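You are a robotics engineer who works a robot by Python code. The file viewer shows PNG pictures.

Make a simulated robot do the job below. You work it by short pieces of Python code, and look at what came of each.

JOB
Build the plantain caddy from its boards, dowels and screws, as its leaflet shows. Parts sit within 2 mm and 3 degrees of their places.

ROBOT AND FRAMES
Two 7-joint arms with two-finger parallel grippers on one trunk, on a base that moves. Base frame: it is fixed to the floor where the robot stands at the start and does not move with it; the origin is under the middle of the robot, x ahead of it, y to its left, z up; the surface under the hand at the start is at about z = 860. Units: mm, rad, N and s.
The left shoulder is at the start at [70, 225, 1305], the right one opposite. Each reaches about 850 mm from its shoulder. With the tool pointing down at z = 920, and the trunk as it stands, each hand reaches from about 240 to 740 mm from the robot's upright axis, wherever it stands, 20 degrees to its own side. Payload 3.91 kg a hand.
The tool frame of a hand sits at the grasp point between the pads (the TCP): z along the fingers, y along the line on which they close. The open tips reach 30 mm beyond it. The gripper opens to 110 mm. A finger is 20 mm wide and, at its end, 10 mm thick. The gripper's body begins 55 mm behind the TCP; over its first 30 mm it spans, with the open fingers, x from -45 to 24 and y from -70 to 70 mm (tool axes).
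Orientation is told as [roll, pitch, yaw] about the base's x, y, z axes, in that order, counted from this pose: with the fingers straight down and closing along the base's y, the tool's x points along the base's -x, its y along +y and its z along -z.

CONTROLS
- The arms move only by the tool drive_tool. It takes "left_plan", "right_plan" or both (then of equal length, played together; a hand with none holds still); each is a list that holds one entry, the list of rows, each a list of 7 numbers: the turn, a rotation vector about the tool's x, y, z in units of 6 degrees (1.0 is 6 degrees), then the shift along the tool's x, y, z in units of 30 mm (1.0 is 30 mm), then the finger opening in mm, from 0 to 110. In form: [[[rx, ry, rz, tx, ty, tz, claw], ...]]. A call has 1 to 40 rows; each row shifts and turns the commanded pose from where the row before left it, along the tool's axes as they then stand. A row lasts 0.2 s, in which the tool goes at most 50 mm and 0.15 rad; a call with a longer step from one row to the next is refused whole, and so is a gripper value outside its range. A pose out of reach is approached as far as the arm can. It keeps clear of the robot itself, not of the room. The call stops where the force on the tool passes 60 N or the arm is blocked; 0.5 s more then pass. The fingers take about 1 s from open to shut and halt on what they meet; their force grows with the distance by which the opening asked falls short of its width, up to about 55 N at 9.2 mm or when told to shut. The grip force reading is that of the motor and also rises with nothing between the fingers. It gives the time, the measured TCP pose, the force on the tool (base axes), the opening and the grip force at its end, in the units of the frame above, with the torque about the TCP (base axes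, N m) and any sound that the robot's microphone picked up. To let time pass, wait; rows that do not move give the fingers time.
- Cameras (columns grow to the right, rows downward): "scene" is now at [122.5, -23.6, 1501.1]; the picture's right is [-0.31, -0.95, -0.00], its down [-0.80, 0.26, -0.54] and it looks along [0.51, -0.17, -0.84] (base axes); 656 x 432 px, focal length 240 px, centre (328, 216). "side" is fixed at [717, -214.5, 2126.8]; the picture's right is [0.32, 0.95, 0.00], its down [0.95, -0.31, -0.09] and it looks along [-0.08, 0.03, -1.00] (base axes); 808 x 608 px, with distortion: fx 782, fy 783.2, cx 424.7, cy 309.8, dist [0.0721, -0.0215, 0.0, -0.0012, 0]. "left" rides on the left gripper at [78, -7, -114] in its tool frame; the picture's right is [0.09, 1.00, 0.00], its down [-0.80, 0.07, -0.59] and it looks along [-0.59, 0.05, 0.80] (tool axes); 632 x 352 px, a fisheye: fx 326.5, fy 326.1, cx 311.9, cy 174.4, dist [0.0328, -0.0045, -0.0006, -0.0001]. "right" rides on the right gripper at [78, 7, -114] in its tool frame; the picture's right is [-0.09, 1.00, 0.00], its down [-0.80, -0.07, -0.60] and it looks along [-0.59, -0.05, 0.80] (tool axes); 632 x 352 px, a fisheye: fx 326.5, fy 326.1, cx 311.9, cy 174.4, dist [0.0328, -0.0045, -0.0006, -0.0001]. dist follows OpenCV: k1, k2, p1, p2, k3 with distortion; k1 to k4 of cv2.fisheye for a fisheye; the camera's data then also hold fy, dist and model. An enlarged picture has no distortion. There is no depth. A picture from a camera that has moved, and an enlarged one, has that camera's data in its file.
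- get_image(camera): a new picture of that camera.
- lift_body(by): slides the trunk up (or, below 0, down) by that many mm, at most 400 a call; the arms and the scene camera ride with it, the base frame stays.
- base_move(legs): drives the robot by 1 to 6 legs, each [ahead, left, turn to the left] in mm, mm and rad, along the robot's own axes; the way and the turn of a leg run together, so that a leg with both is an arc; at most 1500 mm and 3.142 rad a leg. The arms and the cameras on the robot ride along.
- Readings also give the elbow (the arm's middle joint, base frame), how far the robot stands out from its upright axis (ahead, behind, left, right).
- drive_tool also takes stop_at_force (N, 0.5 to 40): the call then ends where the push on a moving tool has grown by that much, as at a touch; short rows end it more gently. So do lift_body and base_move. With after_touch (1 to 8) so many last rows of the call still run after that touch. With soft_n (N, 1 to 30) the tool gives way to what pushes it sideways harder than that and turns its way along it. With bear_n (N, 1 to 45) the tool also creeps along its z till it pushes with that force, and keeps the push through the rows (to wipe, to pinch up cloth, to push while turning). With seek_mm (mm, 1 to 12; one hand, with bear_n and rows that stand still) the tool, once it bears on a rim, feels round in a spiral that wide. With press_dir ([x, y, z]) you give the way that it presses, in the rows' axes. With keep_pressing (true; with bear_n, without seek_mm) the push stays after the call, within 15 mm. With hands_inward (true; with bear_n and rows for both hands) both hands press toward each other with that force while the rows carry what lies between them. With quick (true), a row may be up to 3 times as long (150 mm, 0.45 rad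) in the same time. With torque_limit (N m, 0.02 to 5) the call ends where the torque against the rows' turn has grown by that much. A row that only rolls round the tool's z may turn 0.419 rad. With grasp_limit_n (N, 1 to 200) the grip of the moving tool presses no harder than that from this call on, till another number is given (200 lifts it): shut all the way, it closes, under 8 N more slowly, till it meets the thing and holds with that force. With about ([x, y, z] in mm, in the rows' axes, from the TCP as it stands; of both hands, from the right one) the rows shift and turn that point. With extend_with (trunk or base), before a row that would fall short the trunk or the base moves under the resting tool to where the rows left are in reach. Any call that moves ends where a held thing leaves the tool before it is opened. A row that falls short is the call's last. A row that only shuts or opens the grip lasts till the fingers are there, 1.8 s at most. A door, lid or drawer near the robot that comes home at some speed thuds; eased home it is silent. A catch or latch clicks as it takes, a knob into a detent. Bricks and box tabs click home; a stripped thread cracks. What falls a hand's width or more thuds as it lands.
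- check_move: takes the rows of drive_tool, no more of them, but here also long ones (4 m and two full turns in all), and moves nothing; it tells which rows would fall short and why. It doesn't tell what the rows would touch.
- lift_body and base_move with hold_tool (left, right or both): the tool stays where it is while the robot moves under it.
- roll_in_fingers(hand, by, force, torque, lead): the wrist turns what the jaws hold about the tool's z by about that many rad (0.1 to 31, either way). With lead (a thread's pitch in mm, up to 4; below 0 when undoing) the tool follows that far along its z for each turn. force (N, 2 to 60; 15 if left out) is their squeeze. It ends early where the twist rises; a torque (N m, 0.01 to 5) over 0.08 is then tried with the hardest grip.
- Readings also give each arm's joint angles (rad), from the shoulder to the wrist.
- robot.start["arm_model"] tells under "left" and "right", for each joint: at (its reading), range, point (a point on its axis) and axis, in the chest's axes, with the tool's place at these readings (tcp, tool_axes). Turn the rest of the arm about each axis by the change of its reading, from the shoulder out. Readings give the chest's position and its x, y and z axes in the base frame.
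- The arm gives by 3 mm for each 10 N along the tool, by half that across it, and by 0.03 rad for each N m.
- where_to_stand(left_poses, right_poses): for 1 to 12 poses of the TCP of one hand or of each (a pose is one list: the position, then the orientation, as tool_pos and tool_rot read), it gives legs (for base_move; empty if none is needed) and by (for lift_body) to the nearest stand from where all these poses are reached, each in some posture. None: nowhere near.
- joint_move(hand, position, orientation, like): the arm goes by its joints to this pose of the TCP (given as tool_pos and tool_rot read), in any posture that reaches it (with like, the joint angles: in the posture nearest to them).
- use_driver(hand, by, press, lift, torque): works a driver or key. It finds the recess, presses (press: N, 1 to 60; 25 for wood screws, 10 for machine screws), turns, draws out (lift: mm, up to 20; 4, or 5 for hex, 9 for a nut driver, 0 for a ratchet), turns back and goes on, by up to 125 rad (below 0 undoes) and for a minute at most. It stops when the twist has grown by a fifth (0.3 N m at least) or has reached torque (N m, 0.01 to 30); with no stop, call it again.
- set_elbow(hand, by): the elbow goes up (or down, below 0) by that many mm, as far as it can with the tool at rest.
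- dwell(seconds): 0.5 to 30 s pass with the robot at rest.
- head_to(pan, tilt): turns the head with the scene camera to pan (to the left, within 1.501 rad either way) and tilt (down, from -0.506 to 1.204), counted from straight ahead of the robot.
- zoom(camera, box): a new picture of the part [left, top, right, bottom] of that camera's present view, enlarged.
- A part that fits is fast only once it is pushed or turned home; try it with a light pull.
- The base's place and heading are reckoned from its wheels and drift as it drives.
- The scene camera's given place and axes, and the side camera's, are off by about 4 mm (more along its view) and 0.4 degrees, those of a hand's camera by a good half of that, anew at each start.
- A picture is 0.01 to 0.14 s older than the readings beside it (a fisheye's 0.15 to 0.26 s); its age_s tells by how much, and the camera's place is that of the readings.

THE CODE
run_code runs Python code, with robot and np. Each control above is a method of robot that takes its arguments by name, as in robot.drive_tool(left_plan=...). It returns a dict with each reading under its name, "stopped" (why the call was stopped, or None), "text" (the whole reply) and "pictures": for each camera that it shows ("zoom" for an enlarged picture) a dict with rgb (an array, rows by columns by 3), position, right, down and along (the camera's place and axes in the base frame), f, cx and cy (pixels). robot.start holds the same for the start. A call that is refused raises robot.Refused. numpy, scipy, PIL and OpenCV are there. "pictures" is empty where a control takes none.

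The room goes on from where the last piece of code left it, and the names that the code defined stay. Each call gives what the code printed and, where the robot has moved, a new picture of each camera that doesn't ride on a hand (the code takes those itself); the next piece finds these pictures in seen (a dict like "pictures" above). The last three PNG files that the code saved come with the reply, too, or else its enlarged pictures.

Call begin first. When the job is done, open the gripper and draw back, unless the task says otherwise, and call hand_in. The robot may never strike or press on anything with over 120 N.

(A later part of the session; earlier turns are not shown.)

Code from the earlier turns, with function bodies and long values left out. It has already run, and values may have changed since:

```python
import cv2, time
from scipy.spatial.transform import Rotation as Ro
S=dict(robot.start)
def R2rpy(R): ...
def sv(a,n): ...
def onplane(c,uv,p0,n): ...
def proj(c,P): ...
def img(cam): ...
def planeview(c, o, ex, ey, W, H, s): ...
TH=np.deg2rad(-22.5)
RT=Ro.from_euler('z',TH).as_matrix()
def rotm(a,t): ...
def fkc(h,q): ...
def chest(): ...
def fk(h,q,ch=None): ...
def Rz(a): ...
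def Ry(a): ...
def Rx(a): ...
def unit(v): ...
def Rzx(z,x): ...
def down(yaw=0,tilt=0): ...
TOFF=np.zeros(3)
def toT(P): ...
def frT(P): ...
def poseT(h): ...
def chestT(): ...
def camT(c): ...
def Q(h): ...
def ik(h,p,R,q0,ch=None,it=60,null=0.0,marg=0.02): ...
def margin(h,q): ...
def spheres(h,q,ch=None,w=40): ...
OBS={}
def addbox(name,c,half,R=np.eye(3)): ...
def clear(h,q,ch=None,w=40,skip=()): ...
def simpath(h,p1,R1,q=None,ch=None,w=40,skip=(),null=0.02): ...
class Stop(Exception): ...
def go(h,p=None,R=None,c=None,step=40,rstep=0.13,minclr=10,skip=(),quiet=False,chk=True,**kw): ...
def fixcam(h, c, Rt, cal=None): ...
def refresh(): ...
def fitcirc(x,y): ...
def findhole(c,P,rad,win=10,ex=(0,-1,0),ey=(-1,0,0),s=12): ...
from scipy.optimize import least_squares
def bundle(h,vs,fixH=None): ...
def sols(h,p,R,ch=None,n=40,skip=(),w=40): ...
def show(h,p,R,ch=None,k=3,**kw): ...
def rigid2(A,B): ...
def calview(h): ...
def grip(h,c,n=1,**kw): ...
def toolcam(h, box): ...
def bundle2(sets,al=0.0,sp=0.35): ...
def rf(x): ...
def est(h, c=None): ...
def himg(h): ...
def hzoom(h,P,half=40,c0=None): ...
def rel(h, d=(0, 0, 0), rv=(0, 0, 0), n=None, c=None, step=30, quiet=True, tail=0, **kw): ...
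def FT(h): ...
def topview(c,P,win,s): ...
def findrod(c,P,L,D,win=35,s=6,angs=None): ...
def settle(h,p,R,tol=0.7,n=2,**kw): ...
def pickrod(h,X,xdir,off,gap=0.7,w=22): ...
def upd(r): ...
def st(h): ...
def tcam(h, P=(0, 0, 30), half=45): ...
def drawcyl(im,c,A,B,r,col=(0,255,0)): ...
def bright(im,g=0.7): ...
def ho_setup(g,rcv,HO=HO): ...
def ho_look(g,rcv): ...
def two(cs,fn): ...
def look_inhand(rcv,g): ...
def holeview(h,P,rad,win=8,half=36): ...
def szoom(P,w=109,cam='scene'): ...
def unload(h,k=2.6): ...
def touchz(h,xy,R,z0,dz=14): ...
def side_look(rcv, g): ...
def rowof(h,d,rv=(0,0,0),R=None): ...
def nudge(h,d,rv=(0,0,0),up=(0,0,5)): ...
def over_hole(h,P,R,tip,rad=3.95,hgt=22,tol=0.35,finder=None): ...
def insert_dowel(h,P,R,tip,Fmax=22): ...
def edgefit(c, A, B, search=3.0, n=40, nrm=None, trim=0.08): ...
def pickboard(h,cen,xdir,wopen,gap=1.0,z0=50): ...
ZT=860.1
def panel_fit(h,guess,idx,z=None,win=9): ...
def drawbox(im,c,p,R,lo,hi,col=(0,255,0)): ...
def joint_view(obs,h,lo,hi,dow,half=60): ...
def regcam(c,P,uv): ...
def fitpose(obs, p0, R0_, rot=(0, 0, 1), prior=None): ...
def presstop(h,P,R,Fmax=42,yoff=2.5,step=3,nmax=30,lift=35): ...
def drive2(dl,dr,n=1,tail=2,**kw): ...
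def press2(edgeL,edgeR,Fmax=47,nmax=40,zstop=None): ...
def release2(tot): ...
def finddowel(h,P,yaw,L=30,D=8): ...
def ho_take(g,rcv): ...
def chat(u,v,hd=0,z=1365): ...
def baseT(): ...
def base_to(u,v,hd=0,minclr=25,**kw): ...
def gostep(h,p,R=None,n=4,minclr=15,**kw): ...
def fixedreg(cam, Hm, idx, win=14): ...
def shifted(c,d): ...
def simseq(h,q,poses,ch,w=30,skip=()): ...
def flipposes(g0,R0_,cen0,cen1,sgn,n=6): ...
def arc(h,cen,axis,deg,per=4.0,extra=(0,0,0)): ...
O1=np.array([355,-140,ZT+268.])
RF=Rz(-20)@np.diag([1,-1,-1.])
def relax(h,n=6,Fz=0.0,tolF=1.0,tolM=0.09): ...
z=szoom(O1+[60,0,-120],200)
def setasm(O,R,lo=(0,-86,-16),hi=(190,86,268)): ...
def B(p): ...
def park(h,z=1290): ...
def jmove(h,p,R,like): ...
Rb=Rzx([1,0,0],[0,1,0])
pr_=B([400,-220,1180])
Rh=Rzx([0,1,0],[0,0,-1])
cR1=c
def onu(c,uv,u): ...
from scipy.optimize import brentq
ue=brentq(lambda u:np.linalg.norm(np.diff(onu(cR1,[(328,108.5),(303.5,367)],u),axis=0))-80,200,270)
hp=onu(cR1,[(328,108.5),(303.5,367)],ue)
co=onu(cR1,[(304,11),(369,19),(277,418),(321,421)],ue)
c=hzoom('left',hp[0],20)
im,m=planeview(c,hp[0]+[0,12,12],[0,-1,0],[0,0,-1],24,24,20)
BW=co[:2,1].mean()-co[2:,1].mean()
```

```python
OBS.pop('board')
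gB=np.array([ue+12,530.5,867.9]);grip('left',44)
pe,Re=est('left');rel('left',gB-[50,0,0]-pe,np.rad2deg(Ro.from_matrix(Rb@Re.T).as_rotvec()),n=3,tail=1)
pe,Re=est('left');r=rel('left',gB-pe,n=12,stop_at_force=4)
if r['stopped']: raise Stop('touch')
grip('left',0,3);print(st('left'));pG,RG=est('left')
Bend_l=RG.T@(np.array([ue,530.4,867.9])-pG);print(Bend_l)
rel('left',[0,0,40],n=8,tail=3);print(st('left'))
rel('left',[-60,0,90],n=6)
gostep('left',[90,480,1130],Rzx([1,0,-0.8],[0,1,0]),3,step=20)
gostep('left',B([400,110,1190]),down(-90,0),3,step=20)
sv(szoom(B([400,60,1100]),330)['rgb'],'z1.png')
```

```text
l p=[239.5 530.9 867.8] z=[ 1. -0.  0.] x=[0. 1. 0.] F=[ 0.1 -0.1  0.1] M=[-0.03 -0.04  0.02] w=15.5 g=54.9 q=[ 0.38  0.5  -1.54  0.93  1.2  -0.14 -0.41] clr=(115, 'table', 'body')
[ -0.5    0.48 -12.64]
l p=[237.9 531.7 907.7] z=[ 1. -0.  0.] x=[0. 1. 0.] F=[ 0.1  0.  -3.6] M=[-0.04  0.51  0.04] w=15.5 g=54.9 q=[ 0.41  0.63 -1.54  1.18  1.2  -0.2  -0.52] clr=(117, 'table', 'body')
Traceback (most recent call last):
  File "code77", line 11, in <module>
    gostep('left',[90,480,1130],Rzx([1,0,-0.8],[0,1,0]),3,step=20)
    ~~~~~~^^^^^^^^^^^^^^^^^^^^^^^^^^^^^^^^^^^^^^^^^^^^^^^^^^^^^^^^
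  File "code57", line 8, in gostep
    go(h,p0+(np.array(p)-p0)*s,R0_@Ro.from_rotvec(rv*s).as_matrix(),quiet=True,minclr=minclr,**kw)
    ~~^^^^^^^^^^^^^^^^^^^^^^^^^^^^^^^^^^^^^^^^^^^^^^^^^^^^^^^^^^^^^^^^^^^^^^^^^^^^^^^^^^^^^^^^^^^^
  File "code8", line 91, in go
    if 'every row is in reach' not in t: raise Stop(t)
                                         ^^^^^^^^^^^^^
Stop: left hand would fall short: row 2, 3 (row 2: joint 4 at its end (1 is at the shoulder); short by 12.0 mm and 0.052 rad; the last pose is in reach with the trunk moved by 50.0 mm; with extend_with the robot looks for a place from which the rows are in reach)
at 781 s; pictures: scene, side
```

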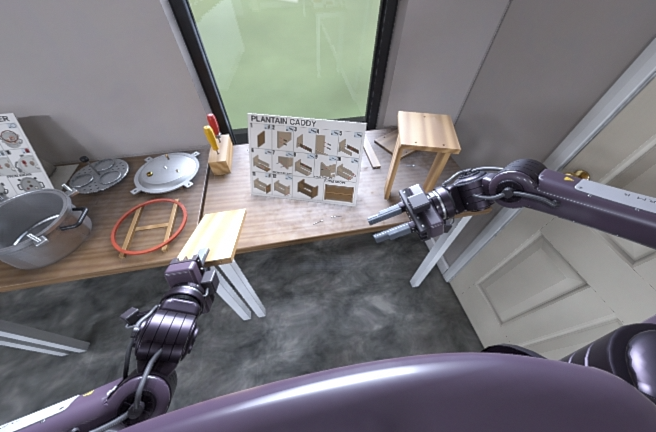

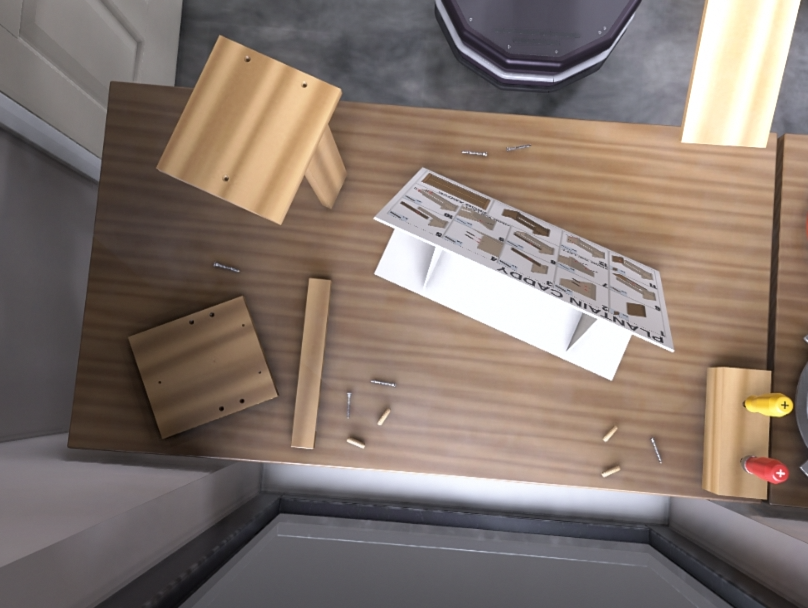

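```python
print(st('left'))
gostep('left',[165,490,1160],Rzx([0.42,0,-0.9],[0,1,0]),3,step=20)
gostep('left',[130,400,1190],down(-90,0),3,step=20)
pl,Rl=est('left');Btop=pl+Rl@Bend_l
gR=Btop+[0,-61.5+24-30,-100]
go('right',gR-[0,70,0],Rh,c=40)
c=hzoom('right',Btop+[0,-61.5,-70],120);im=bright(c['rgb']);drawbox(im,c,Btop,Rl,[-61.5,-8,0],[61.5,8,268]);sv(im,'z2.png')
z=szoom(Btop+[0,-30,-100],330);sv(z['rgb'],'z1.png')
```

```text
l p=[ 119.4  496.3 1086.7] z=[ 0.9   0.   -0.43] x=[-0.  1.  0.] F=[-0.6 -0.9 -3.9] M=[-0.    0.4   0.02] w=15.5 g=54.5 q=[ 0.32  1.18 -1.39  2.41  1.09 -0.84 -1.04] clr=(326, 'table', 'body')
l p=[ 163.8  492.3 1158.8] z=[ 0.42 -0.   -0.91] x=[ 0.  1. -0.] F=[-0.   0.6 -4. ] M=[-0.03  0.16  0.01] w=15.5 g=55.1 q=[ 0.16 -0.04 -0.03  2.28 -0.12 -2.   -1.45] clr=(383, 'table', 'body')
Traceback (most recent call last):
  File "code78", line 4, in <module>
    gostep('left',[130,400,1190],down(-90,0),3,step=20)
    ~~~~~~^^^^^^^^^^^^^^^^^^^^^^^^^^^^^^^^^^^^^^^^^^^^^
  File "code57", line 8, in gostep
    go(h,p0+(np.array(p)-p0)*s,R0_@Ro.from_rotvec(rv*s).as_matrix(),quiet=True,minclr=minclr,**kw)
    ~~^^^^^^^^^^^^^^^^^^^^^^^^^^^^^^^^^^^^^^^^^^^^^^^^^^^^^^^^^^^^^^^^^^^^^^^^^^^^^^^^^^^^^^^^^^^^
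  File "code8", line 91, in go
    if 'every row is in reach' not in t: raise Stop(t)
                                         ^^^^^^^^^^^^^
Stop: left hand would fall short: row 1, 2 (row 1: joint 6 at its end (1 is at the shoulder); short by 16.0 mm and 0.07 rad; another posture of the arm reaches the last pose; with extend_with the robot looks for a place from which the rows are in reach)
at 786 s; pictures: scene, side
```

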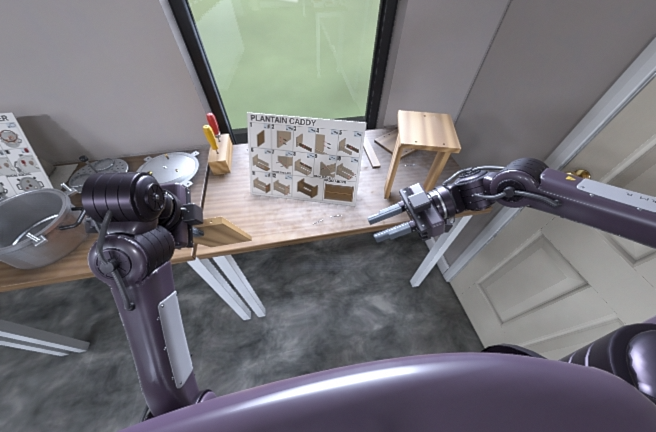

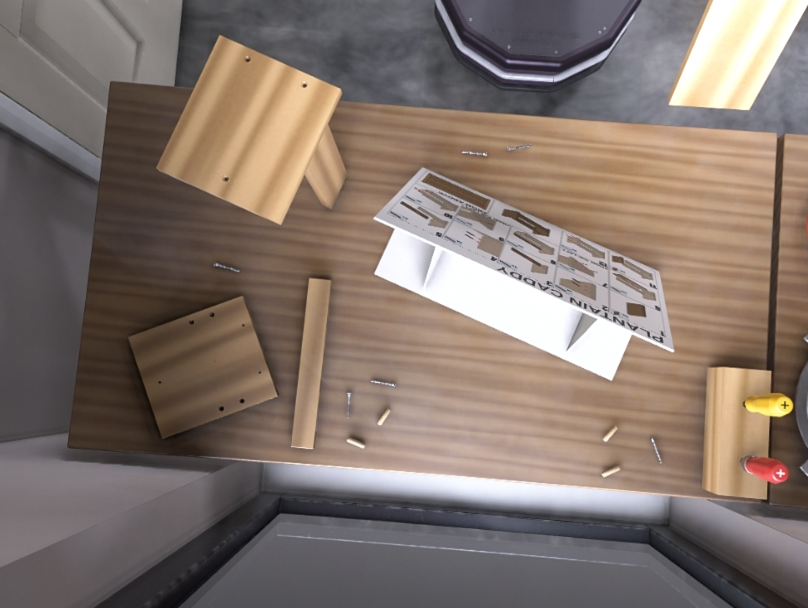

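```python
Rl0=Rzx([0.766,0,-0.643],[0,1,0])
gostep('left',[100,430,1110],Rl0,3,step=20)
pl,Rl=est('left');Btop=pl+Rl@Bend_l
Rr0=Rzx(Rl[:,0],Rl[:,2]);gR=Btop+Rl@[-61.5+24-30,0,100]
go('right',gR-Rr0[:,2]*70,Rr0,c=40)
c=hzoom('right',Btop+Rl@[-61.5,0,90],120);im=bright(c['rgb']);drawbox(im,c,Btop,Rl,[-61.5,-8,0],[61.5,8,268]);sv(im,'z2.png')
```

```text
l p=[  99.8  428.5 1108.8] z=[ 0.77 -0.   -0.64] x=[ 0.01  1.   -0.  ] F=[-0.2 -0.4 -3.3] M=[ 0.01  0.38 -0.01] w=15.5 g=54.4 q=[ 0.19  0.91 -0.65  2.52 -0.68 -1.41  0.16] clr=(370, 'table', 'body')
r p=[ 167.6  291.  1053.2] z=[ 0.01  1.   -0.01] x=[ 0.77 -0.01 -0.64] F=[-0.  -0.2 -0.2] M=[-0.01  0.01 -0.03] w=39.8 g=0.0 q=[ 1.04  0.77 -1.79  1.53  0.22  0.8   0.17] clr=(137, 'table', 'cam')
at 793 s; pictures: scene, side, z2.png
```

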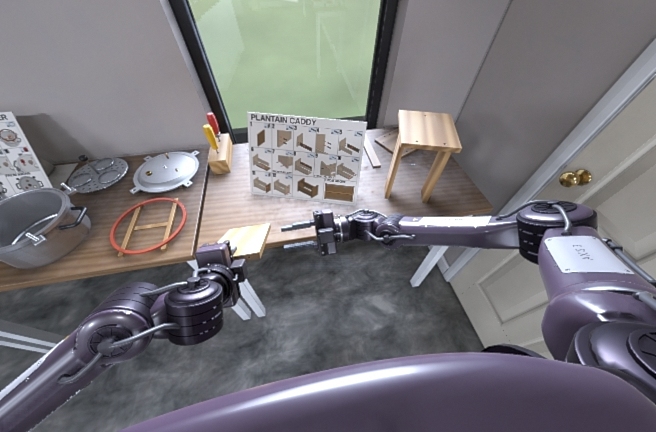

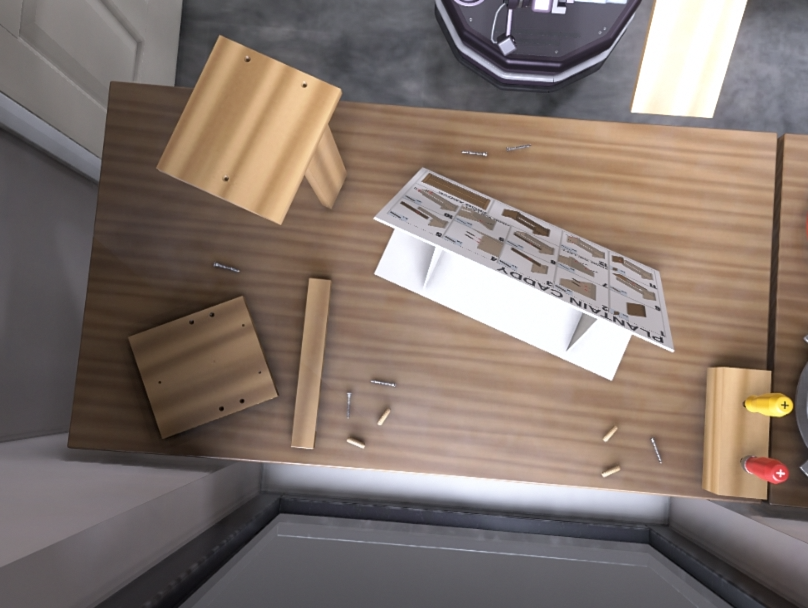

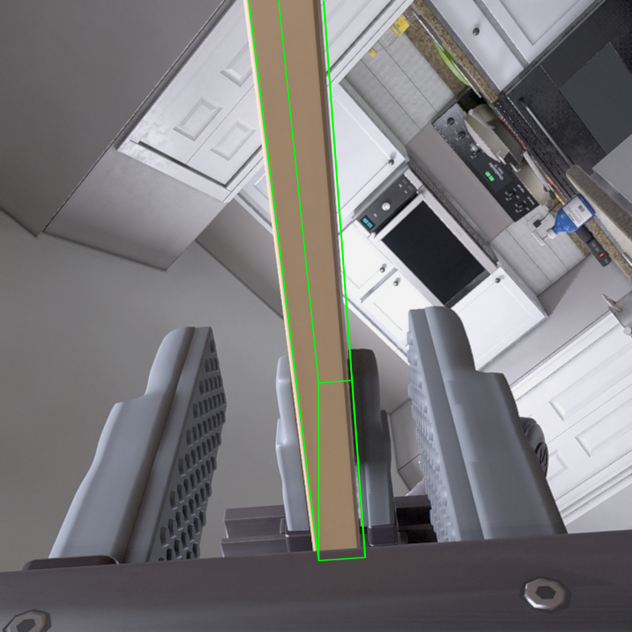

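```python
pl,Rl=est('left');Btop=pl+Rl@Bend_l;Rr0=Rzx(Rl[:,0],Rl[:,2]);gR=Btop+Rl@[-61.5+26-30,0,100]
pe,Re=est('right');rel('right',gR-Rr0[:,2]*35-pe,np.rad2deg(Ro.from_matrix(Rr0@Re.T).as_rotvec()),n=4,tail=2)
pe,Re=est('right');r=rel('right',gR-pe,np.rad2deg(Ro.from_matrix(Rr0@Re.T).as_rotvec()),n=8,stop_at_force=4)
if r['stopped']: raise Stop('touch')
grip('right',0,3);print(st('right'),st('left'),sep='\n')
pr,Rr_=est('right');pl,Rl=est('left');print(Rr_.T@(pl+Rl@Bend_l-pr),Rr_.T@Rl)
grip('left',40,2);print(st('right'))
rel('left',Rl@[90,0,-25],n=5)
rel('left',[20,60,0],n=3)
go('right',[130,300,1080],Rh,step=20,rstep=0.08)
c=tcam('right',(-40,0,20),120);im=bright(c['rgb']);drawbox(im,c,np.zeros(3),np.eye(3),[-100,-8,4],[168,8,127]);sv(im,'z1.png')
```

```text
r p=[ 167.9  363.3 1053.1] z=[-0.    1.   -0.01] x=[ 0.77 -0.   -0.64] F=[-0.1  0.2 -0.1] M=[-0.01 -0.03 -0.15] w=15.6 g=55.0 q=[ 1.04  0.6  -1.77  1.48  0.21  0.68  0.18] clr=(137, 'table', 'cam')
l p=[ 100.1  430.7 1109.5] z=[ 0.77 -0.01 -0.64] x=[ 0.01  1.   -0.  ] F=[ 0.3 -0.1 -3.4] M=[-0.01  0.35  0.14] w=15.5 g=55.1 q=[ 0.19  0.91 -0.65  2.52 -0.68 -1.41  0.16] clr=(370, 'table', 'body')
[-99.98  -0.6   65.35] [[ 0. -0.  1.]
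 [-0. -1. -0.]
 [ 1. -0. -0.]]
r p=[ 167.3  362.7 1052.9] z=[-0.    1.   -0.02] x=[ 0.77 -0.01 -0.64] F=[0.  0.1 0.1] M=[-0.23  0.11 -0.02] w=15.6 g=55.2 q=[ 1.04  0.6  -1.77  1.48  0.2   0.68  0.18] clr=(137, 'table', 'cam')
  >> left hand out of reach, approached as far as the arm can: row 2 (row 2: joint 4, 5 at its end (1 is at the shoulder); short by 10.0 mm and 0.0 rad)
  >> left hand out of reach, approached as far as the arm can: row 2 (row 2: joint 4 at its end (1 is at the shoulder); short by 22.0 mm and 0.0 rad)
r p=[ 129.3  300.1 1079.4] z=[0.   1.   0.01] x=[ 0.01  0.01 -1.  ] F=[-0.7 -0.1 -2.6] M=[-0.25  0.01 -0.02] w=15.5 g=55.0 q=[ 0.92  0.86 -1.59  1.72  0.03  0.71  0.91] clr=(197, 'table', 'cam')
at 807 s; pictures: scene, side, z1.png
```

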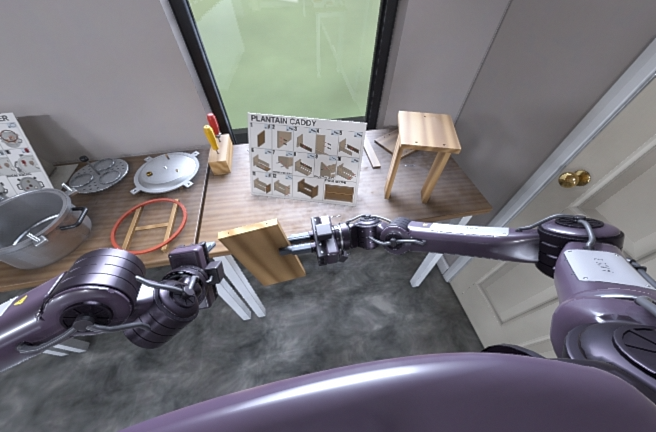

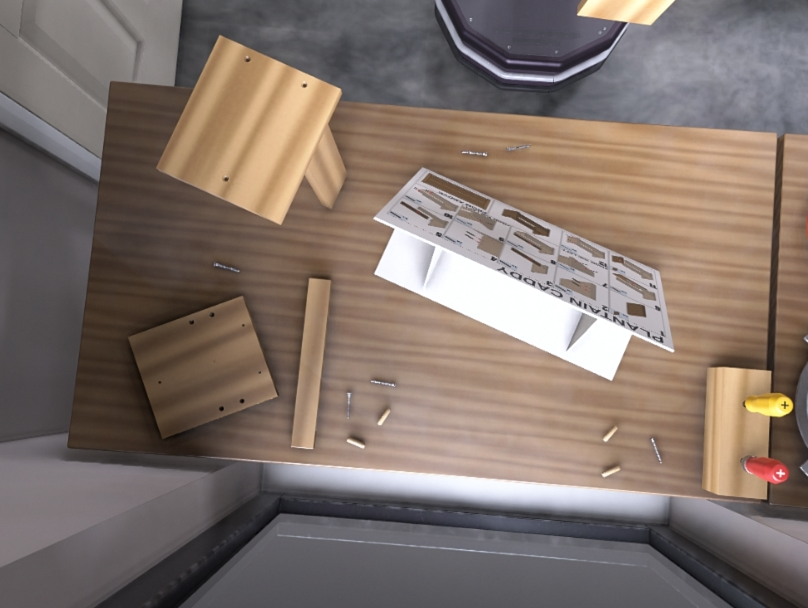

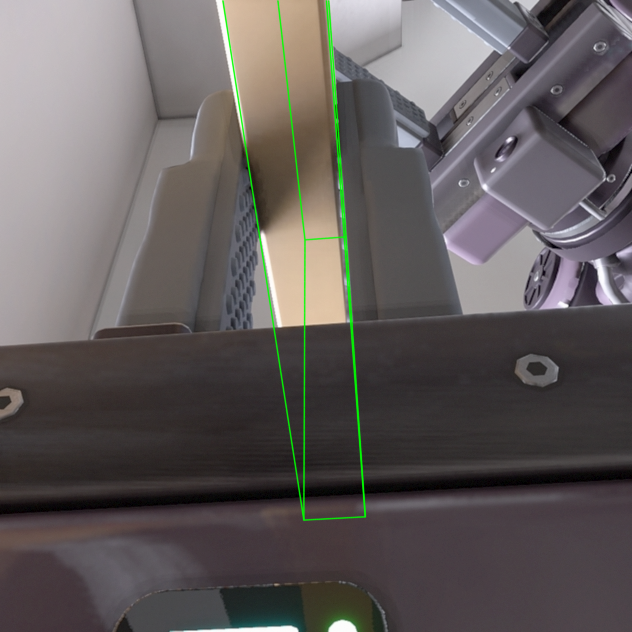

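```python
go('right',B([430,-200,1100]),Rh,step=25)
jmove('left',B([400,290,1200]),down(-90,20),[2.2,0.9,-2.1,2.1,-1.0,0.4,1.2])
Hd,Wd=RF[:,0],-RF[:,1]
holeR=O1+13*Hd-40*Wd+[0,0,16];holeL=O1+13*Hd+40*Wd+[0,0,16]
Rhold=Rzx(Wd,[0,0,-1]);phold=O1+13*Hd-65.5*Wd-[0,0,100]
def best(h,p,R,ch,fam=True,**kw):
    s=[o for o in sols(h,p,R,ch,n=12,**kw) if (not fam) or (o[1][2]<-0.4 and o[1][0]<2.9)]
    return (round(s[0][0],2),s[0][1],s[0][2]) if s else None
for (u,v,z) in[(-60,0,1365),(-120,0,1365),(-120,-30,1365),(-180,0,1365),(-60,0,1445),(-120,0,1445)]:
    ch=chat(u,v,0,z);print(u,v,z)
    print('  hold',best('right',phold,Rhold,ch,skip=('asm',)))
    for yw in(-35,-50):
        dd=Rz(yw)[:,0];print('  feed',yw,best('left',holeR-28*dd+[0,0,15],Rzx(dd,[0,0,1]),ch,skip=('asm',)))
    print('  drive',best('left',holeR+[0,0,180],down(-130,0),ch))
    print('  pick',best('left',[355,204,890],down(-254,0),ch))
sv(img('right')['rgb'][::8,::8],'r.png')
```

```text
r p=[ 124.8   96.  1098.5] z=[-0.    1.    0.01] x=[-0.    0.01 -1.  ] F=[ 0.4 -0.3 -4. ] M=[-0.23 -0.03  0.01] w=15.5 g=55.4 q=[ 0.9   1.27 -1.52  1.68 -0.04  1.18  0.91] clr=(179, 'asm', 'wrist')
l p=[  92.8  583.6 1201.2] z=[-0.   -0.34 -0.94] x=[-0.    0.94 -0.34] F=[0.3 0.  0.1] M=[ 0.01 -0.02  0.04] w=39.7 g=0.1 q=[ 2.4   1.35 -2.17  2.05 -1.45  0.52  0.72] clr=(421, 'table', 'body')
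-60 0 1365
  hold (np.float64(0.81), array([ 0.66,  1.29, -1.65,  1.7 ,  0.51,  0.9 ,  1.03]), (62, 'table', 'cam'))
  feed -35 (np.float64(0.23), array([-0.44, -0.17, -0.86,  2.02,  0.16, -0.2 ,  2.67]), (224, 'leaf', 'body'))
  feed -50 (np.float64(0.5), array([ 0.97,  0.39, -1.91,  2.02,  0.83, -0.53, -2.46]), (195, 'leaf', 'body'))
  drive None
  pick (np.float64(0.27), array([ 1.05,  0.8 , -1.59,  1.65, -1.2 , -0.39, -2.07]), (65, 'leaf', 'fing'))
-120 0 1365
  hold (np.float64(0.96), array([ 0.4 ,  1.15, -1.12,  1.55,  0.11,  0.95,  0.9 ]), (62, 'table', 'cam'))
  feed -35 (np.float64(0.4), array([ 0.98,  0.21, -1.9 ,  1.82,  1.06, -0.72, -2.55]), (224, 'leaf', 'body'))
  feed -50 (np.float64(0.62), array([ 1.08,  0.4 , -1.87,  1.89,  0.69, -0.49, -2.23]), (195, 'leaf', 'body'))
  drive None
  pick (np.float64(0.43), array([ 1.34,  0.63, -1.95,  1.45, -1.04, -0.12, -2.04]), (65, 'leaf', 'fing'))
-120 -30 1365
  hold (np.float64(0.92), array([ 0.3 ,  1.09, -0.96,  1.6 , -0.05,  0.88,  0.78]), (62, 'table', 'cam'))
  feed -35 (np.float64(0.42), array([ 0.92,  0.32, -1.85,  1.91,  1.03, -0.66, -2.59]), (224, 'leaf', 'body'))
  feed -50 (np.float64(0.54), array([ 0.7 ,  0.52, -1.47,  1.97,  0.44, -0.35, -2.46]), (195, 'leaf', 'body'))
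  drive None
  pick (np.float64(0.4), array([ 1.29,  0.71, -1.87,  1.45, -1.07, -0.15, -2.14]), (65, 'leaf', 'fing'))
-180 0 1365
  hold (np.float64(1.01), array([ 0.49,  0.99, -1.01,  1.35, -0.16,  0.99,  0.78]), (62, 'table', 'cam'))
  feed -35 (np.float64(0.63), array([ 1.03,  0.24, -1.82,  1.7 ,  0.84, -0.68, -2.32]), (224, 'leaf', 'body'))
  feed -50 (np.float64(0.78), array([ 1.09,  0.39, -1.76,  1.73,  0.52, -0.38, -2.11]), (195, 'leaf', 'body'))
  drive None
  pick None
-60 0 1445
  hold (np.float64(0.97), array([ 0.15,  1.05, -1.  ,  1.44,  0.01,  1.04,  0.65]), (62, 'table', 'cam'))
  feed -35 (np.float64(0.27), array([ 0.64,  0.18, -1.89,  1.72,  1.17, -0.46, -2.74]), (224, 'leaf', 'body'))
  feed -50 (np.float64(0.43), array([ 0.64,  0.39, -1.73,  1.83,  0.73, -0.26, -2.58]), (195, 'leaf', 'body'))
  drive None
  pick (np.float64(0.55), array([ 1.08,  0.66, -1.88,  1.44, -0.91, -0.3 , -2.12]), (65, 'leaf', 'fing'))
-120 0 1445
  hold (np.float64(0.96), array([ 0.54,  0.96, -1.47,  1.23,  0.46,  1.05,  1.05]), (62, 'table', 'cam'))
  feed -35 (np.float64(0.41), array([ 0.69,  0.21, -1.78,  1.64,  0.98, -0.44, -2.59]), (224, 'leaf', 'body'))
  feed -50 (np.float64(0.69), array([ 0.87,  0.36, -1.84,  1.69,  0.73, -0.29, -2.31]), (195, 'leaf', 'body'))
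  drive None
  pick (np.float64(0.41), array([ 0.93,  0.56, -1.53,  1.15, -1.06, -0.35, -2.37]), (65, 'leaf', 'fing'))
at 813 s; pictures: scene, side, r.png
```

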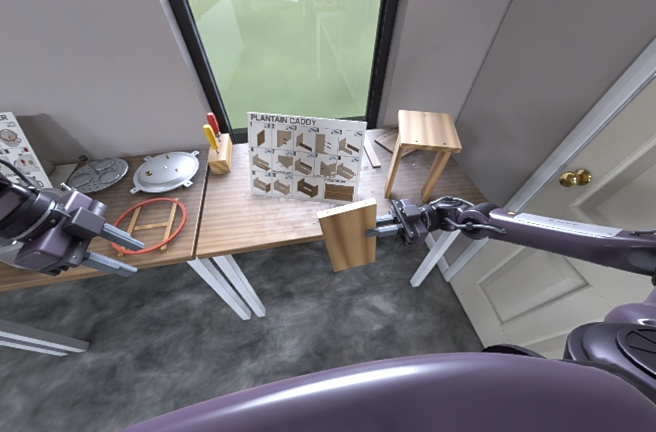

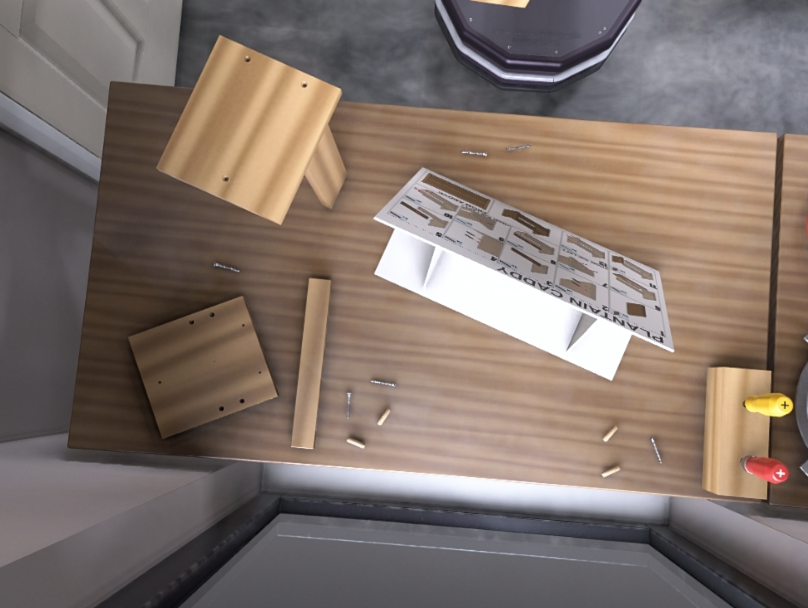

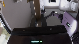

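```python
for (u,v,hd,z) in[(0,0,0,1445),(40,-20,0,1445),(0,0,-20,1445),(-40,0,-20,1445),(40,0,-20,1445),(40,20,-30,1445)]:
    ch=chat(u,v,hd,z);print(u,v,hd,z)
    print('  hold',best('right',phold,Rhold,ch,skip=('asm',)))
    for P in(holeR,holeL,O1+165*Hd+[0,0,16]):
        print('  drive',best('left',P+[0,0,195],down(-130,0),ch,fam=False))
print(S['trunk travel left (down, up)'])
```

```text
0 0 0 1445
  hold (np.float64(0.94), array([ 0.03,  1.15, -1.07,  1.57,  0.21,  1.02,  0.68]), (62, 'table', 'cam'))
  drive (np.float64(0.06), array([ 2.41, -0.35, -1.85,  1.39, -1.09,  0.87,  1.14]), (165, 'asm', 'fing'))
  drive (np.float64(0.29), array([ 2.36, -0.11, -1.87,  1.59, -1.15,  0.78,  1.05]), (165, 'asm', 'fing'))
  drive None
40 -20 0 1445
  hold (np.float64(0.77), array([ 0.42,  1.19, -1.75,  1.63,  0.7 ,  0.91,  0.87]), (62, 'table', 'cam'))
  drive (np.float64(0.15), array([ 2.43, -0.25, -1.77,  1.59, -1.07,  0.81,  1.27]), (165, 'asm', 'fing'))
  drive (np.float64(0.37), array([ 2.4 , -0.02, -1.82,  1.79, -1.1 ,  0.76,  1.19]), (165, 'asm', 'fing'))
  drive None
0 0 -20 1445
  hold (np.float64(0.99), array([ 0.53,  0.84, -1.32,  1.39, -0.31,  1.01,  0.45]), (62, 'table', 'cam'))
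  drive (np.float64(0.34), array([ 2.38,  0.05, -1.92,  1.73, -1.13,  0.76,  1.35]), (165, 'asm', 'fing'))
  drive None
  drive (np.float64(0.24), array([ 2.24, -0.11, -2.22,  1.14, -1.22,  0.9 ,  0.83]), (165, 'asm', 'fing'))
-40 0 -20 1445
  hold (np.float64(0.98), array([ 0.57,  0.72, -1.24,  1.24, -0.49,  1.02,  0.37]), (62, 'table', 'cam'))
  drive (np.float64(0.4), array([ 2.4 ,  0.03, -2.04,  1.64, -1.07,  0.8 ,  1.26]), (165, 'asm', 'fing'))
  drive (np.float64(0.29), array([ 2.39,  0.28, -2.04,  1.81, -1.18,  0.72,  1.13]), (165, 'asm', 'fing'))
  drive (np.float64(0.21), array([ 2.18, -0.19, -2.36,  0.92, -1.23,  1.01,  0.69]), (165, 'asm', 'fing'))
40 0 -20 1445
  hold (np.float64(1.0), array([ 0.55,  0.94, -1.48,  1.5 , -0.1 ,  1.01,  0.54]), (62, 'table', 'cam'))
  drive None
  drive None
  drive (np.float64(0.27), array([ 2.29, -0.05, -2.13,  1.31, -1.19,  0.84,  0.97]), (165, 'asm', 'fing'))
40 20 -30 1445
  hold (np.float64(0.91), array([ 0.76,  0.76, -1.66,  1.36, -0.15,  1.09,  0.58]), (62, 'table', 'cam'))
  drive (np.float64(0.32), array([ 2.39,  0.17, -1.89,  1.88, -1.14,  0.72,  1.56]), (165, 'asm', 'fing'))
  drive (np.float64(0.28), array([ 2.44,  0.43, -1.93,  2.1 , -1.19,  0.69,  1.49]), (165, 'asm', 'fing'))
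  drive (np.float64(0.25), array([ 2.3 ,  0.14, -2.16,  1.44, -1.22,  0.78,  1.05]), (165, 'asm', 'fing'))
[-859.0, 81.0]
at 813 s; pictures: none, as the robot has not moved
```

```python
go('right',B([330,-210,1080]),Rzx([0.2,1,0],[0,0,-1]),step=25)
base_to(-120,0,0)
print(st('right'))
go('left',[300,60,1290],down(-80,20),c=100,quiet=True)
go('left',[385,-110,1250],down(-80,10))
ZO=ZT+284
def csk(c,P,win=12):
    # countersunk hole: fit the outer rim
    from scipy.ndimage import map_coordinates as mc
    s=12;im,m,toW,toI=topview(c,P,win,s);g=cv2.GaussianBlur(np.log(im.astype(np.float32)+15),(0,0),1.0)
    gm=np.sqrt((np.gradient(g,axis=0)**2+np.gradient(g,axis=1)**2).sum(2))
    gx=np.gradient(g,axis=1).mean(2);gy=np.gradient(g,axis=0).mean(2);best=(-1,)
    for rad in np.arange(3.8,4.5,0.1):
        n=int(5*s);yy,xx=np.mgrid[-n:n+1,-n:n+1];k=np.exp(-((np.hypot(xx,yy)-rad*s)/1.0)**2);k/=k.sum()
        sc=cv2.filter2D(np.sqrt(gm),-1,k.astype(np.float32),borderType=cv2.BORDER_CONSTANT);sc[~cv2.erode(m.astype(np.uint8),np.ones((2*n,2*n))).astype(bool)]=0
        v,u=np.unravel_index(sc.argmax(),sc.shape)
        if sc.max()>best[0]: best=(sc.max(),u,v,rad)
    sc,u,v,rad=best;im=im.copy();cv2.circle(im,(int(u),int(v)),int(rad*s),(0,255,0),1,cv2.LINE_AA)
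    return toW((u,v)),rad,sc,im
gs=[holeR,holeL,O1+165.2*Hd+[0,0,16]];res=[];c0=himg('left')
for P in gs:
    c=hzoom('left',P,40,c0);res.append(csk(c,P,14));print(res[-1][:3])
sv(np.hstack([r[3] for r in res]),'z1.png');sv(c0['rgb'],'l.png')
```

```text
r p=[  24.5   82.8 1079.9] z=[0.2  0.98 0.01] x=[ 0.    0.01 -1.  ] F=[-0.2 -0.2 -3.5] M=[-0.23  0.06  0.02] w=15.5 g=54.5 q=[ 0.67  1.55 -1.64  1.98  0.31  1.01  0.87] clr=(302, 'asm', 'body')
base [-123.4   -3.7   -0.6] (54, 'wall', 'upper', 'right') None
r p=[ 207.1 -216.3 1078.6] z=[0.2  0.98 0.01] x=[ 0.    0.01 -1.  ] F=[ 0.6  0.3 -4.2] M=[-0.19  0.03 -0.02] w=15.5 g=54.5 q=[ 0.67  1.55 -1.64  1.98  0.31  1.01  0.87] clr=(49, 'wall', 'upper')
l p=[ 382.7 -108.9 1249. ] z=[ 0.03 -0.17 -0.98] x=[-0.17  0.97 -0.17] F=[ 0.3 -0.7  0.4] M=[-0.    0.01 -0.01] w=100.1 g=0.0 q=[ 2.18 -0.04 -1.95  1.3  -1.13  0.7   1.63] clr=(79, 'asm', 'fing')
(array([ 341.79, -176.87, 1144.1 ]), np.float64(3.8), np.float32(0.29420027))
(array([ 368.65, -100.94, 1144.1 ]), np.float64(4.2), np.float32(0.26275063))
(array([ 514.24, -205.5 , 1144.1 ]), np.float64(3.8), np.float32(0.22112852))
at 822 s; pictures: scene, side, z1.png, l.png
```

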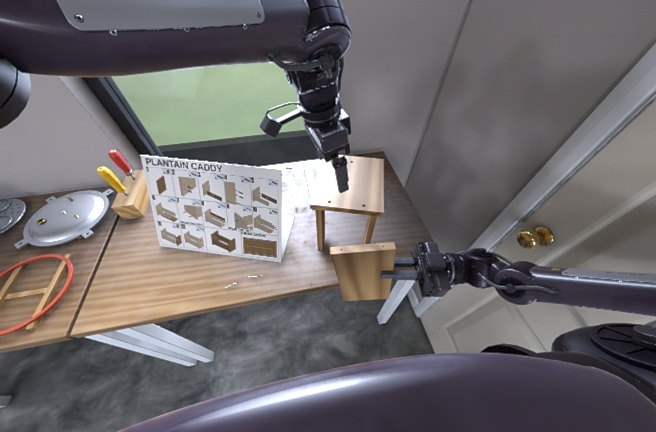

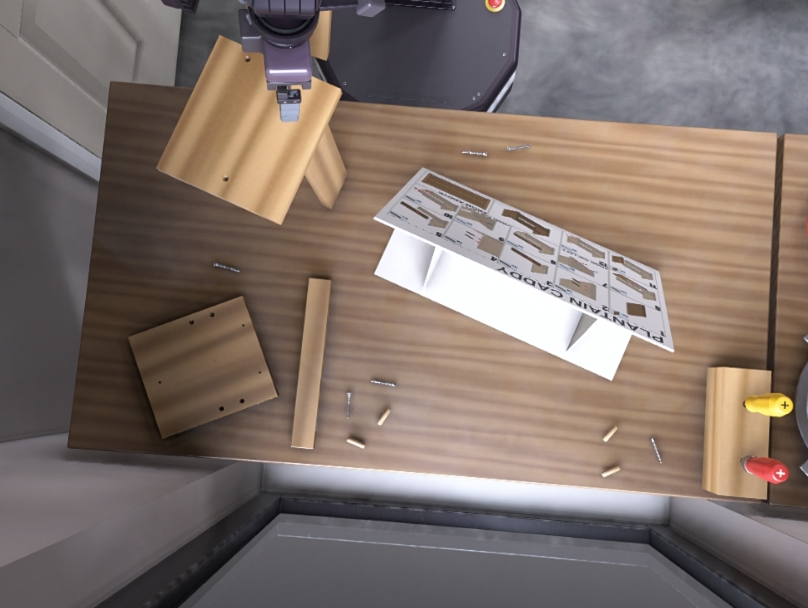

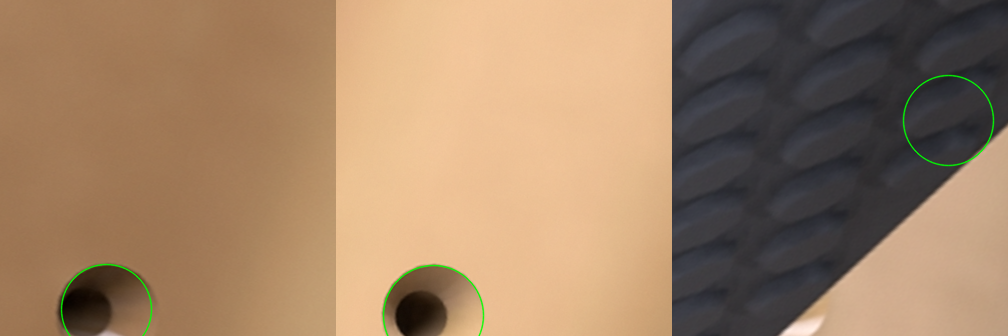

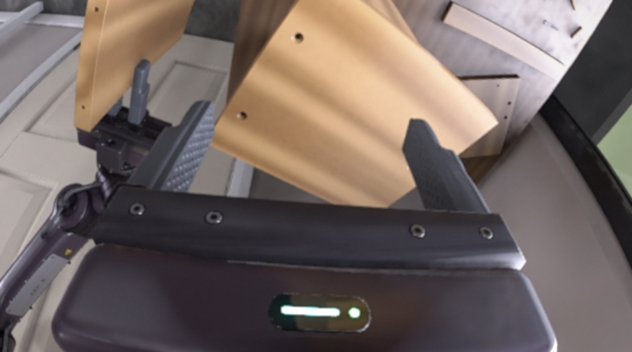

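```python
RT0=RT.copy()
def camT(c):
    c=dict(c)
    if np.linalg.norm(np.array(c['position'])-[717,-214.5,2126.8])<5: Rr,o=RT0,np.zeros(3)
    else: Rr,o=RT,TOFF
    c['position']=(np.array(c['position'],float)-o)@Rr
    for k in('right','down','along'): c[k]=np.array(c[k])@Rr
    return c
def rereg(meas,true,useyaw=True):
    global RT,TOFF,TH
    meas=np.array(meas).reshape(-1,3);true=np.array(true).reshape(-1,3)
    R_,t_=rigid2(meas,true) if useyaw and len(meas)>1 else (np.eye(3),np.r_[(true-meas).mean(0)[:2],0])
    # new = R_ old + t_
    RTn=RT@R_.T;TOFF=TOFF-RTn@t_;RT=RTn;TH=np.arctan2(RT[1,0],RT[0,0])
    print('rereg shift',(meas@R_.T+t_-meas).mean(0),'yaw',round(np.rad2deg(np.arctan2(R_[1,0],R_[0,0])),2))
def csk(c,P,win=12,rads=(4.1,4.2,4.3)):
    s=12;im,m,toW,toI=topview(c,P,win,s);g=cv2.GaussianBlur(np.log(im.astype(np.float32)+15),(0,0),1.0)
    gm=np.sqrt((np.gradient(g,axis=0)**2+np.gradient(g,axis=1)**2).sum(2));best=(-1,)
    for rad in rads:
        n=int(5*s);yy,xx=np.mgrid[-n:n+1,-n:n+1];k=np.exp(-((np.hypot(xx,yy)-rad*s)/1.0)**2);k/=k.sum()
        sc=cv2.filter2D(np.log(gm+0.004)+6,-1,k.astype(np.float32),borderType=cv2.BORDER_CONSTANT);sc[~cv2.erode(m.astype(np.uint8),np.ones((2*n,2*n))).astype(bool)]=0
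        v,u=np.unravel_index(sc.argmax(),sc.shape)
        if sc.max()>best[0]: best=(sc.max(),u,v,rad)
    sc,u,v,rad=best;im=im.copy();cv2.circle(im,(int(u),int(v)),int(rad*s),(0,255,0),1,cv2.LINE_AA)
    return toW((u,v)),rad,float(sc),im
def csks(h,Ps,win=12):
    c0=himg(h) if h in('left','right') else None
    res=[csk(hzoom(h,P,36,c0) if c0 else szoom(P,100 if h=='side' else 60,h),P,win) for P in Ps]
    print([(np.round(r[0],2),r[1],round(r[2],2)) for r in res]);return np.array([r[0] for r in res]),np.hstack([cv2.resize(r[3],(200,200)) for r in res])
G,i1=csks('left',[res[0][0],res[1][0]]);print(np.linalg.norm(G[0]-G[1]))
rereg(G,[holeR,holeL],useyaw=False)
G,i2=csks('left',[holeR,holeL]);Gs,i3=csks('side',[holeR],14)
Wd=unit(G[1]-G[0]);Hd=np.cross(Wd,[0,0,1]);O1=G.mean(0)-13*Hd-[0,0,16];RF=np.array([Hd,-Wd,[0,0,-1]]).T;setasm(O1,RF);holeR,holeL=G
print(O1,np.rad2deg(np.arctan2(Hd[1],Hd[0])),baseT())
Rhold=Rzx(Wd,[0,0,-1]);Btl=np.array([-100,0,65.5])
go('right',O1+(13-70)*Hd+[0,0,14]-Rhold@Btl,Rhold,step=15,skip=('asm',))
pr,Rr_=est('right');c=hzoom('left',O1-20*Hd+[0,0,10],130);im=bright(c['rgb']);drawbox(im,c,pr,Rr_,[-100,-8,4],[168,8,127]);drawbox(im,c,O1,RF,[0,-86,-16],[190,86,0],(255,0,0))
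sv(np.hstack([i1,i2,i3]),'z1.png');sv(im,'z2.png')
```

```text
[(array([ 341.29, -177.03, 1144.1 ]), 4.2, 3.88), (array([ 368.65, -100.94, 1144.1 ]), 4.2, 3.6)]
80.86199269223899
rereg shift [12.25 -5.46  0.  ] yaw 0.0
[(array([ 353.54, -182.45, 1144.1 ]), 4.2, 3.88), (array([ 380.9 , -106.36, 1144.1 ]), 4.2, 3.62)]
[(array([ 353.95, -180.2 , 1144.1 ]), 4.2, 3.92)]
[ 354.98 -140.01 1128.1 ] -19.777852001465966 (np.float64(-111.08896404615692), np.float64(-9.24646585752146), np.float64(-0.64749492328526))
r p=[ 278.3 -184.2 1045. ] z=[0.34 0.94 0.02] x=[ 0.    0.02 -1.  ] F=[-1.7  0.2  1.6] M=[0.21 0.06 0.07] w=15.5 g=55.0 q=[ 0.63  1.32 -1.61  1.85  0.43  0.81  0.94] clr=(27, 'asm', 'fing')
at 824 s; pictures: scene, side, z1.png, z2.png
```

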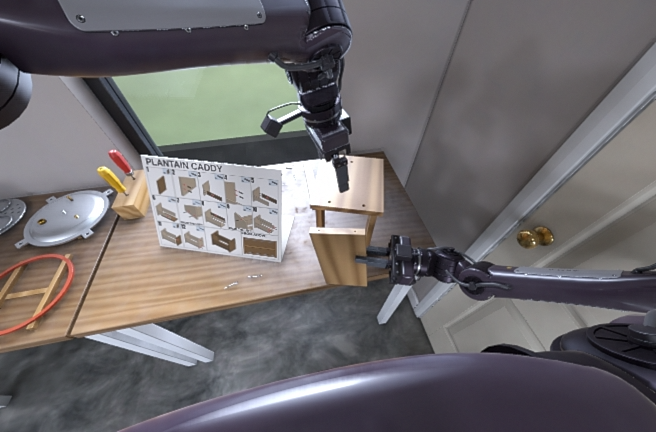

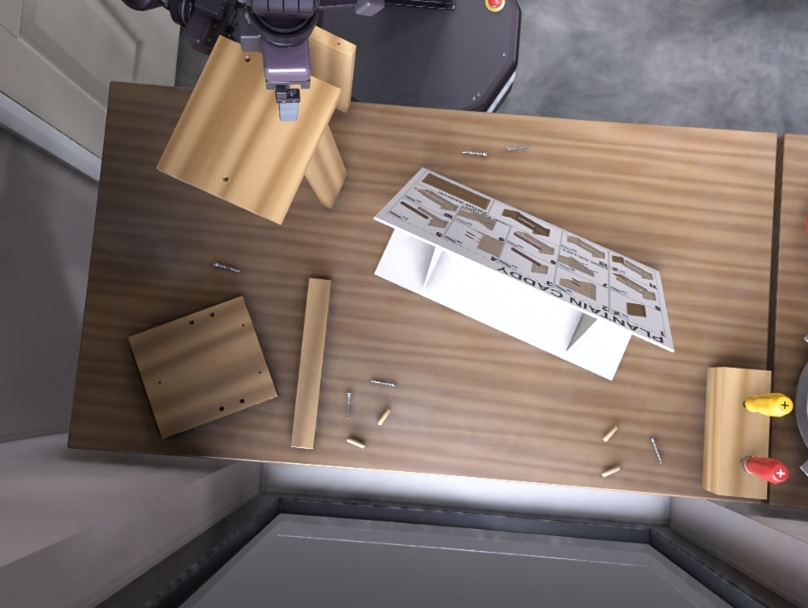

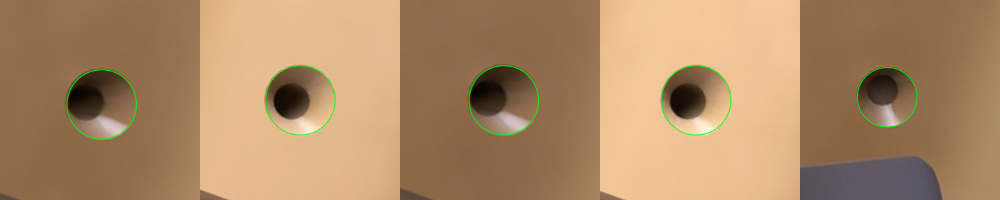

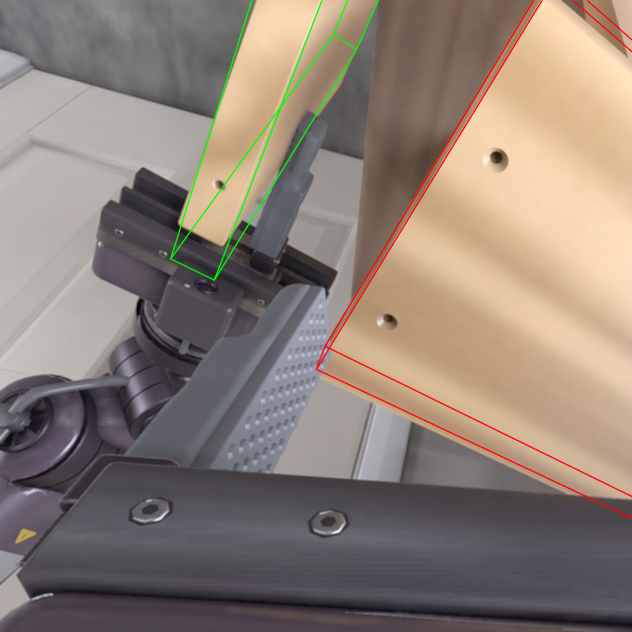

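```python
rel('right',[0,0,30],n=4,tail=3);print(st('right'))
pr,Rr_=est('right')
cS=szoom(pr+Rr_@[30,0,65],170);im=bright(cS['rgb']);drawbox(im,cS,pr,Rr_,[-100,-8,4],[168,8,127]);sv(im,'z1.png')
c=tcam('right',(-40,0,20),120);im=bright(c['rgb']);drawbox(im,c,np.zeros(3),np.eye(3),[-100,-8,4],[168,8,127]);sv(im,'z2.png')
```

```text
r p=[ 279.6 -182.2 1074. ] z=[0.34 0.94 0.  ] x=[-0.  0. -1.] F=[-0.1  0.1 -3.6] M=[-0.22  0.06  0.  ] w=15.5 g=55.0 q=[ 0.66  1.39 -1.58  1.95  0.37  0.77  0.95] clr=(25, 'asm', 'fing')
at 826 s; pictures: scene, side, z1.png, z2.png
```

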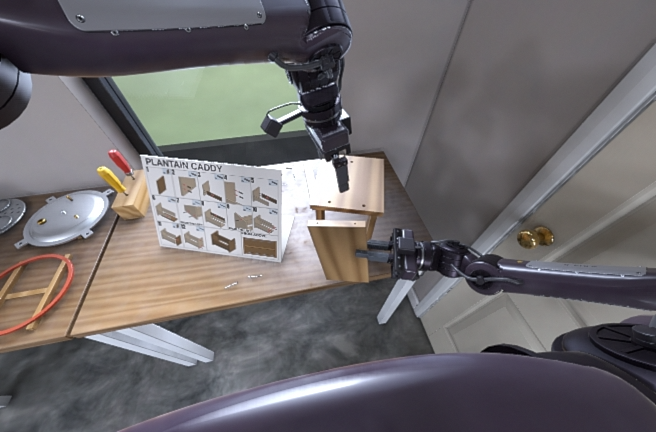

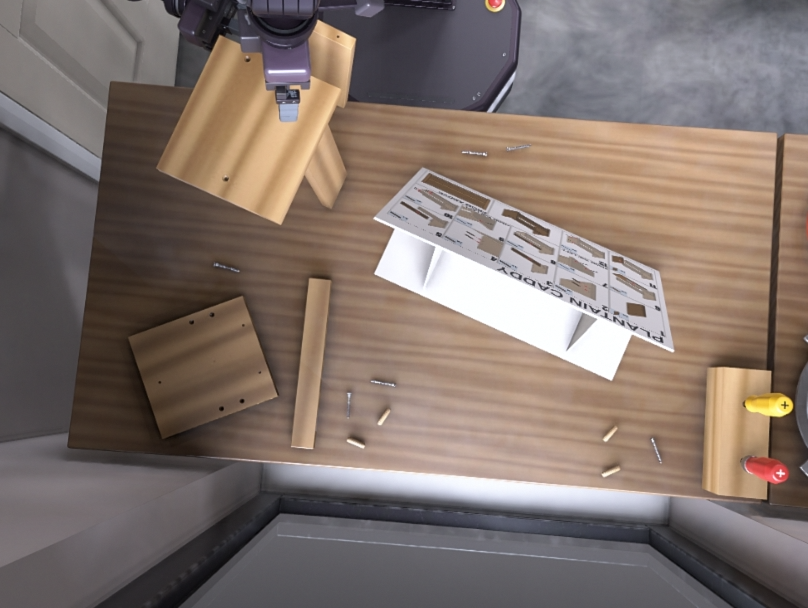

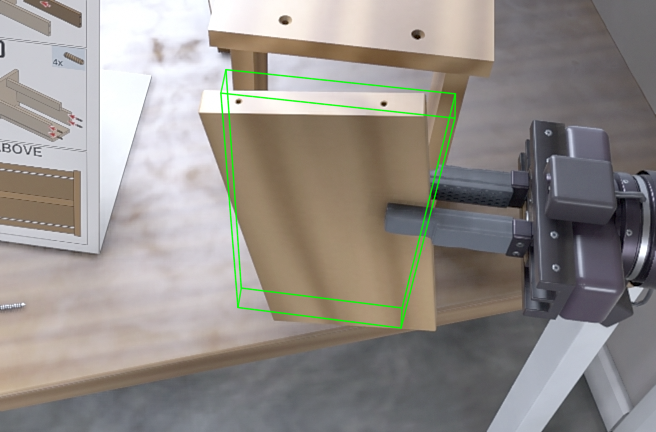

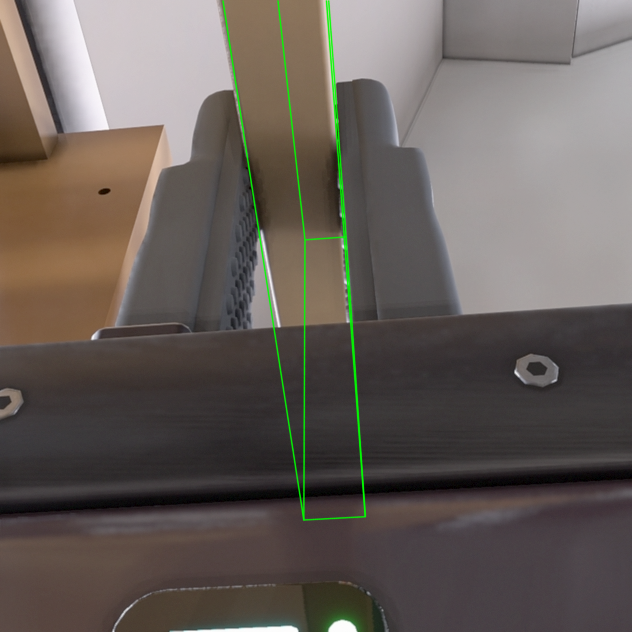

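```python
a=regcam(cS,[holeL,holeR],[(285,20),(418,34)])
sy=np.sign(Rr_[:,1]@Hd)
obs=[(a,(-100,-8*sy,110),(200,113)),(a,(-100,-8*sy,-13),(424,114)),(a,(-100,8*sy,110),(201,90)),(a,(168,-8*sy,110),(274,319)),(a,(168,-8*sy,-13),(436,331)),(a,(-100,0,88.5),(238,101)),(a,(-100,0,8.5),(384,103))]
def f(x,ret=False):
    Rb_=Rr_@Ry(x[0]);p=pr+Rr_@[x[1],0,17+x[2]]
    if ret: return p,Rb_
    return np.r_[np.ravel([proj(c,p+Rb_@np.array(l,float)+x[3:])-np.array(uv) for c,l,uv in obs]),x[1:3]/2,x[3:]/1.0]
s=least_squares(f,np.zeros(6));print(s.x,np.round(s.fun,1))
ang=s.x[0];pb,Rb_=f(s.x,True)
Bin=(Rr_.T@(pb+Rb_@[-100,0,48.5]-pr),Rr_.T@Rb_);print(Bin[0])
Rt=Rhold@Bin[1].T;pt=O1+(-20)*Hd-Rt@Bin[0]
go('right',pt-30*Hd+[0,0,30],Rt,step=10,skip=('asm',),quiet=True)
go('right',pt+[0,0,14],Rt,step=8,skip=('asm',))
pr,Rr_=est('right');cS=szoom(pr+Rr_@[30,0,65],170);im=bright(cS['rgb']);drawbox(im,shifted(cS,a['position']-cS['position']),pr+Rr_@Bin[0],Rr_@Bin[1],[0,-8,-61.5],[268,8,61.5]);sv(im,'z1.png')
```

```text
reg [-1.04  2.71 -1.39] res 1.5
[ 8.96  3.62  1.47 -0.6   0.61 -0.9 ] [-2.3 -1.   0.2  1.4  2.  -0.9  0.3  1.2  0.4 -0.9  0.  -0.1 -0.1 -0.3  1.8  0.7 -0.6  0.6 -0.9]
[-87.6    0.    81.96]
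r p=[ 312.3 -195.7 1043.3] z=[0.34 0.93 0.15] x=[ 0.05  0.14 -0.99] F=[ 0.5 -0.7 -3.6] M=[-0.21  0.04 -0.02] w=15.5 g=54.5 q=[ 0.56  1.18 -1.52  1.66  0.61  0.94  1.1 ] clr=(-11, 'asm', 'fing')
at 828 s; pictures: scene, side, z1.png
```

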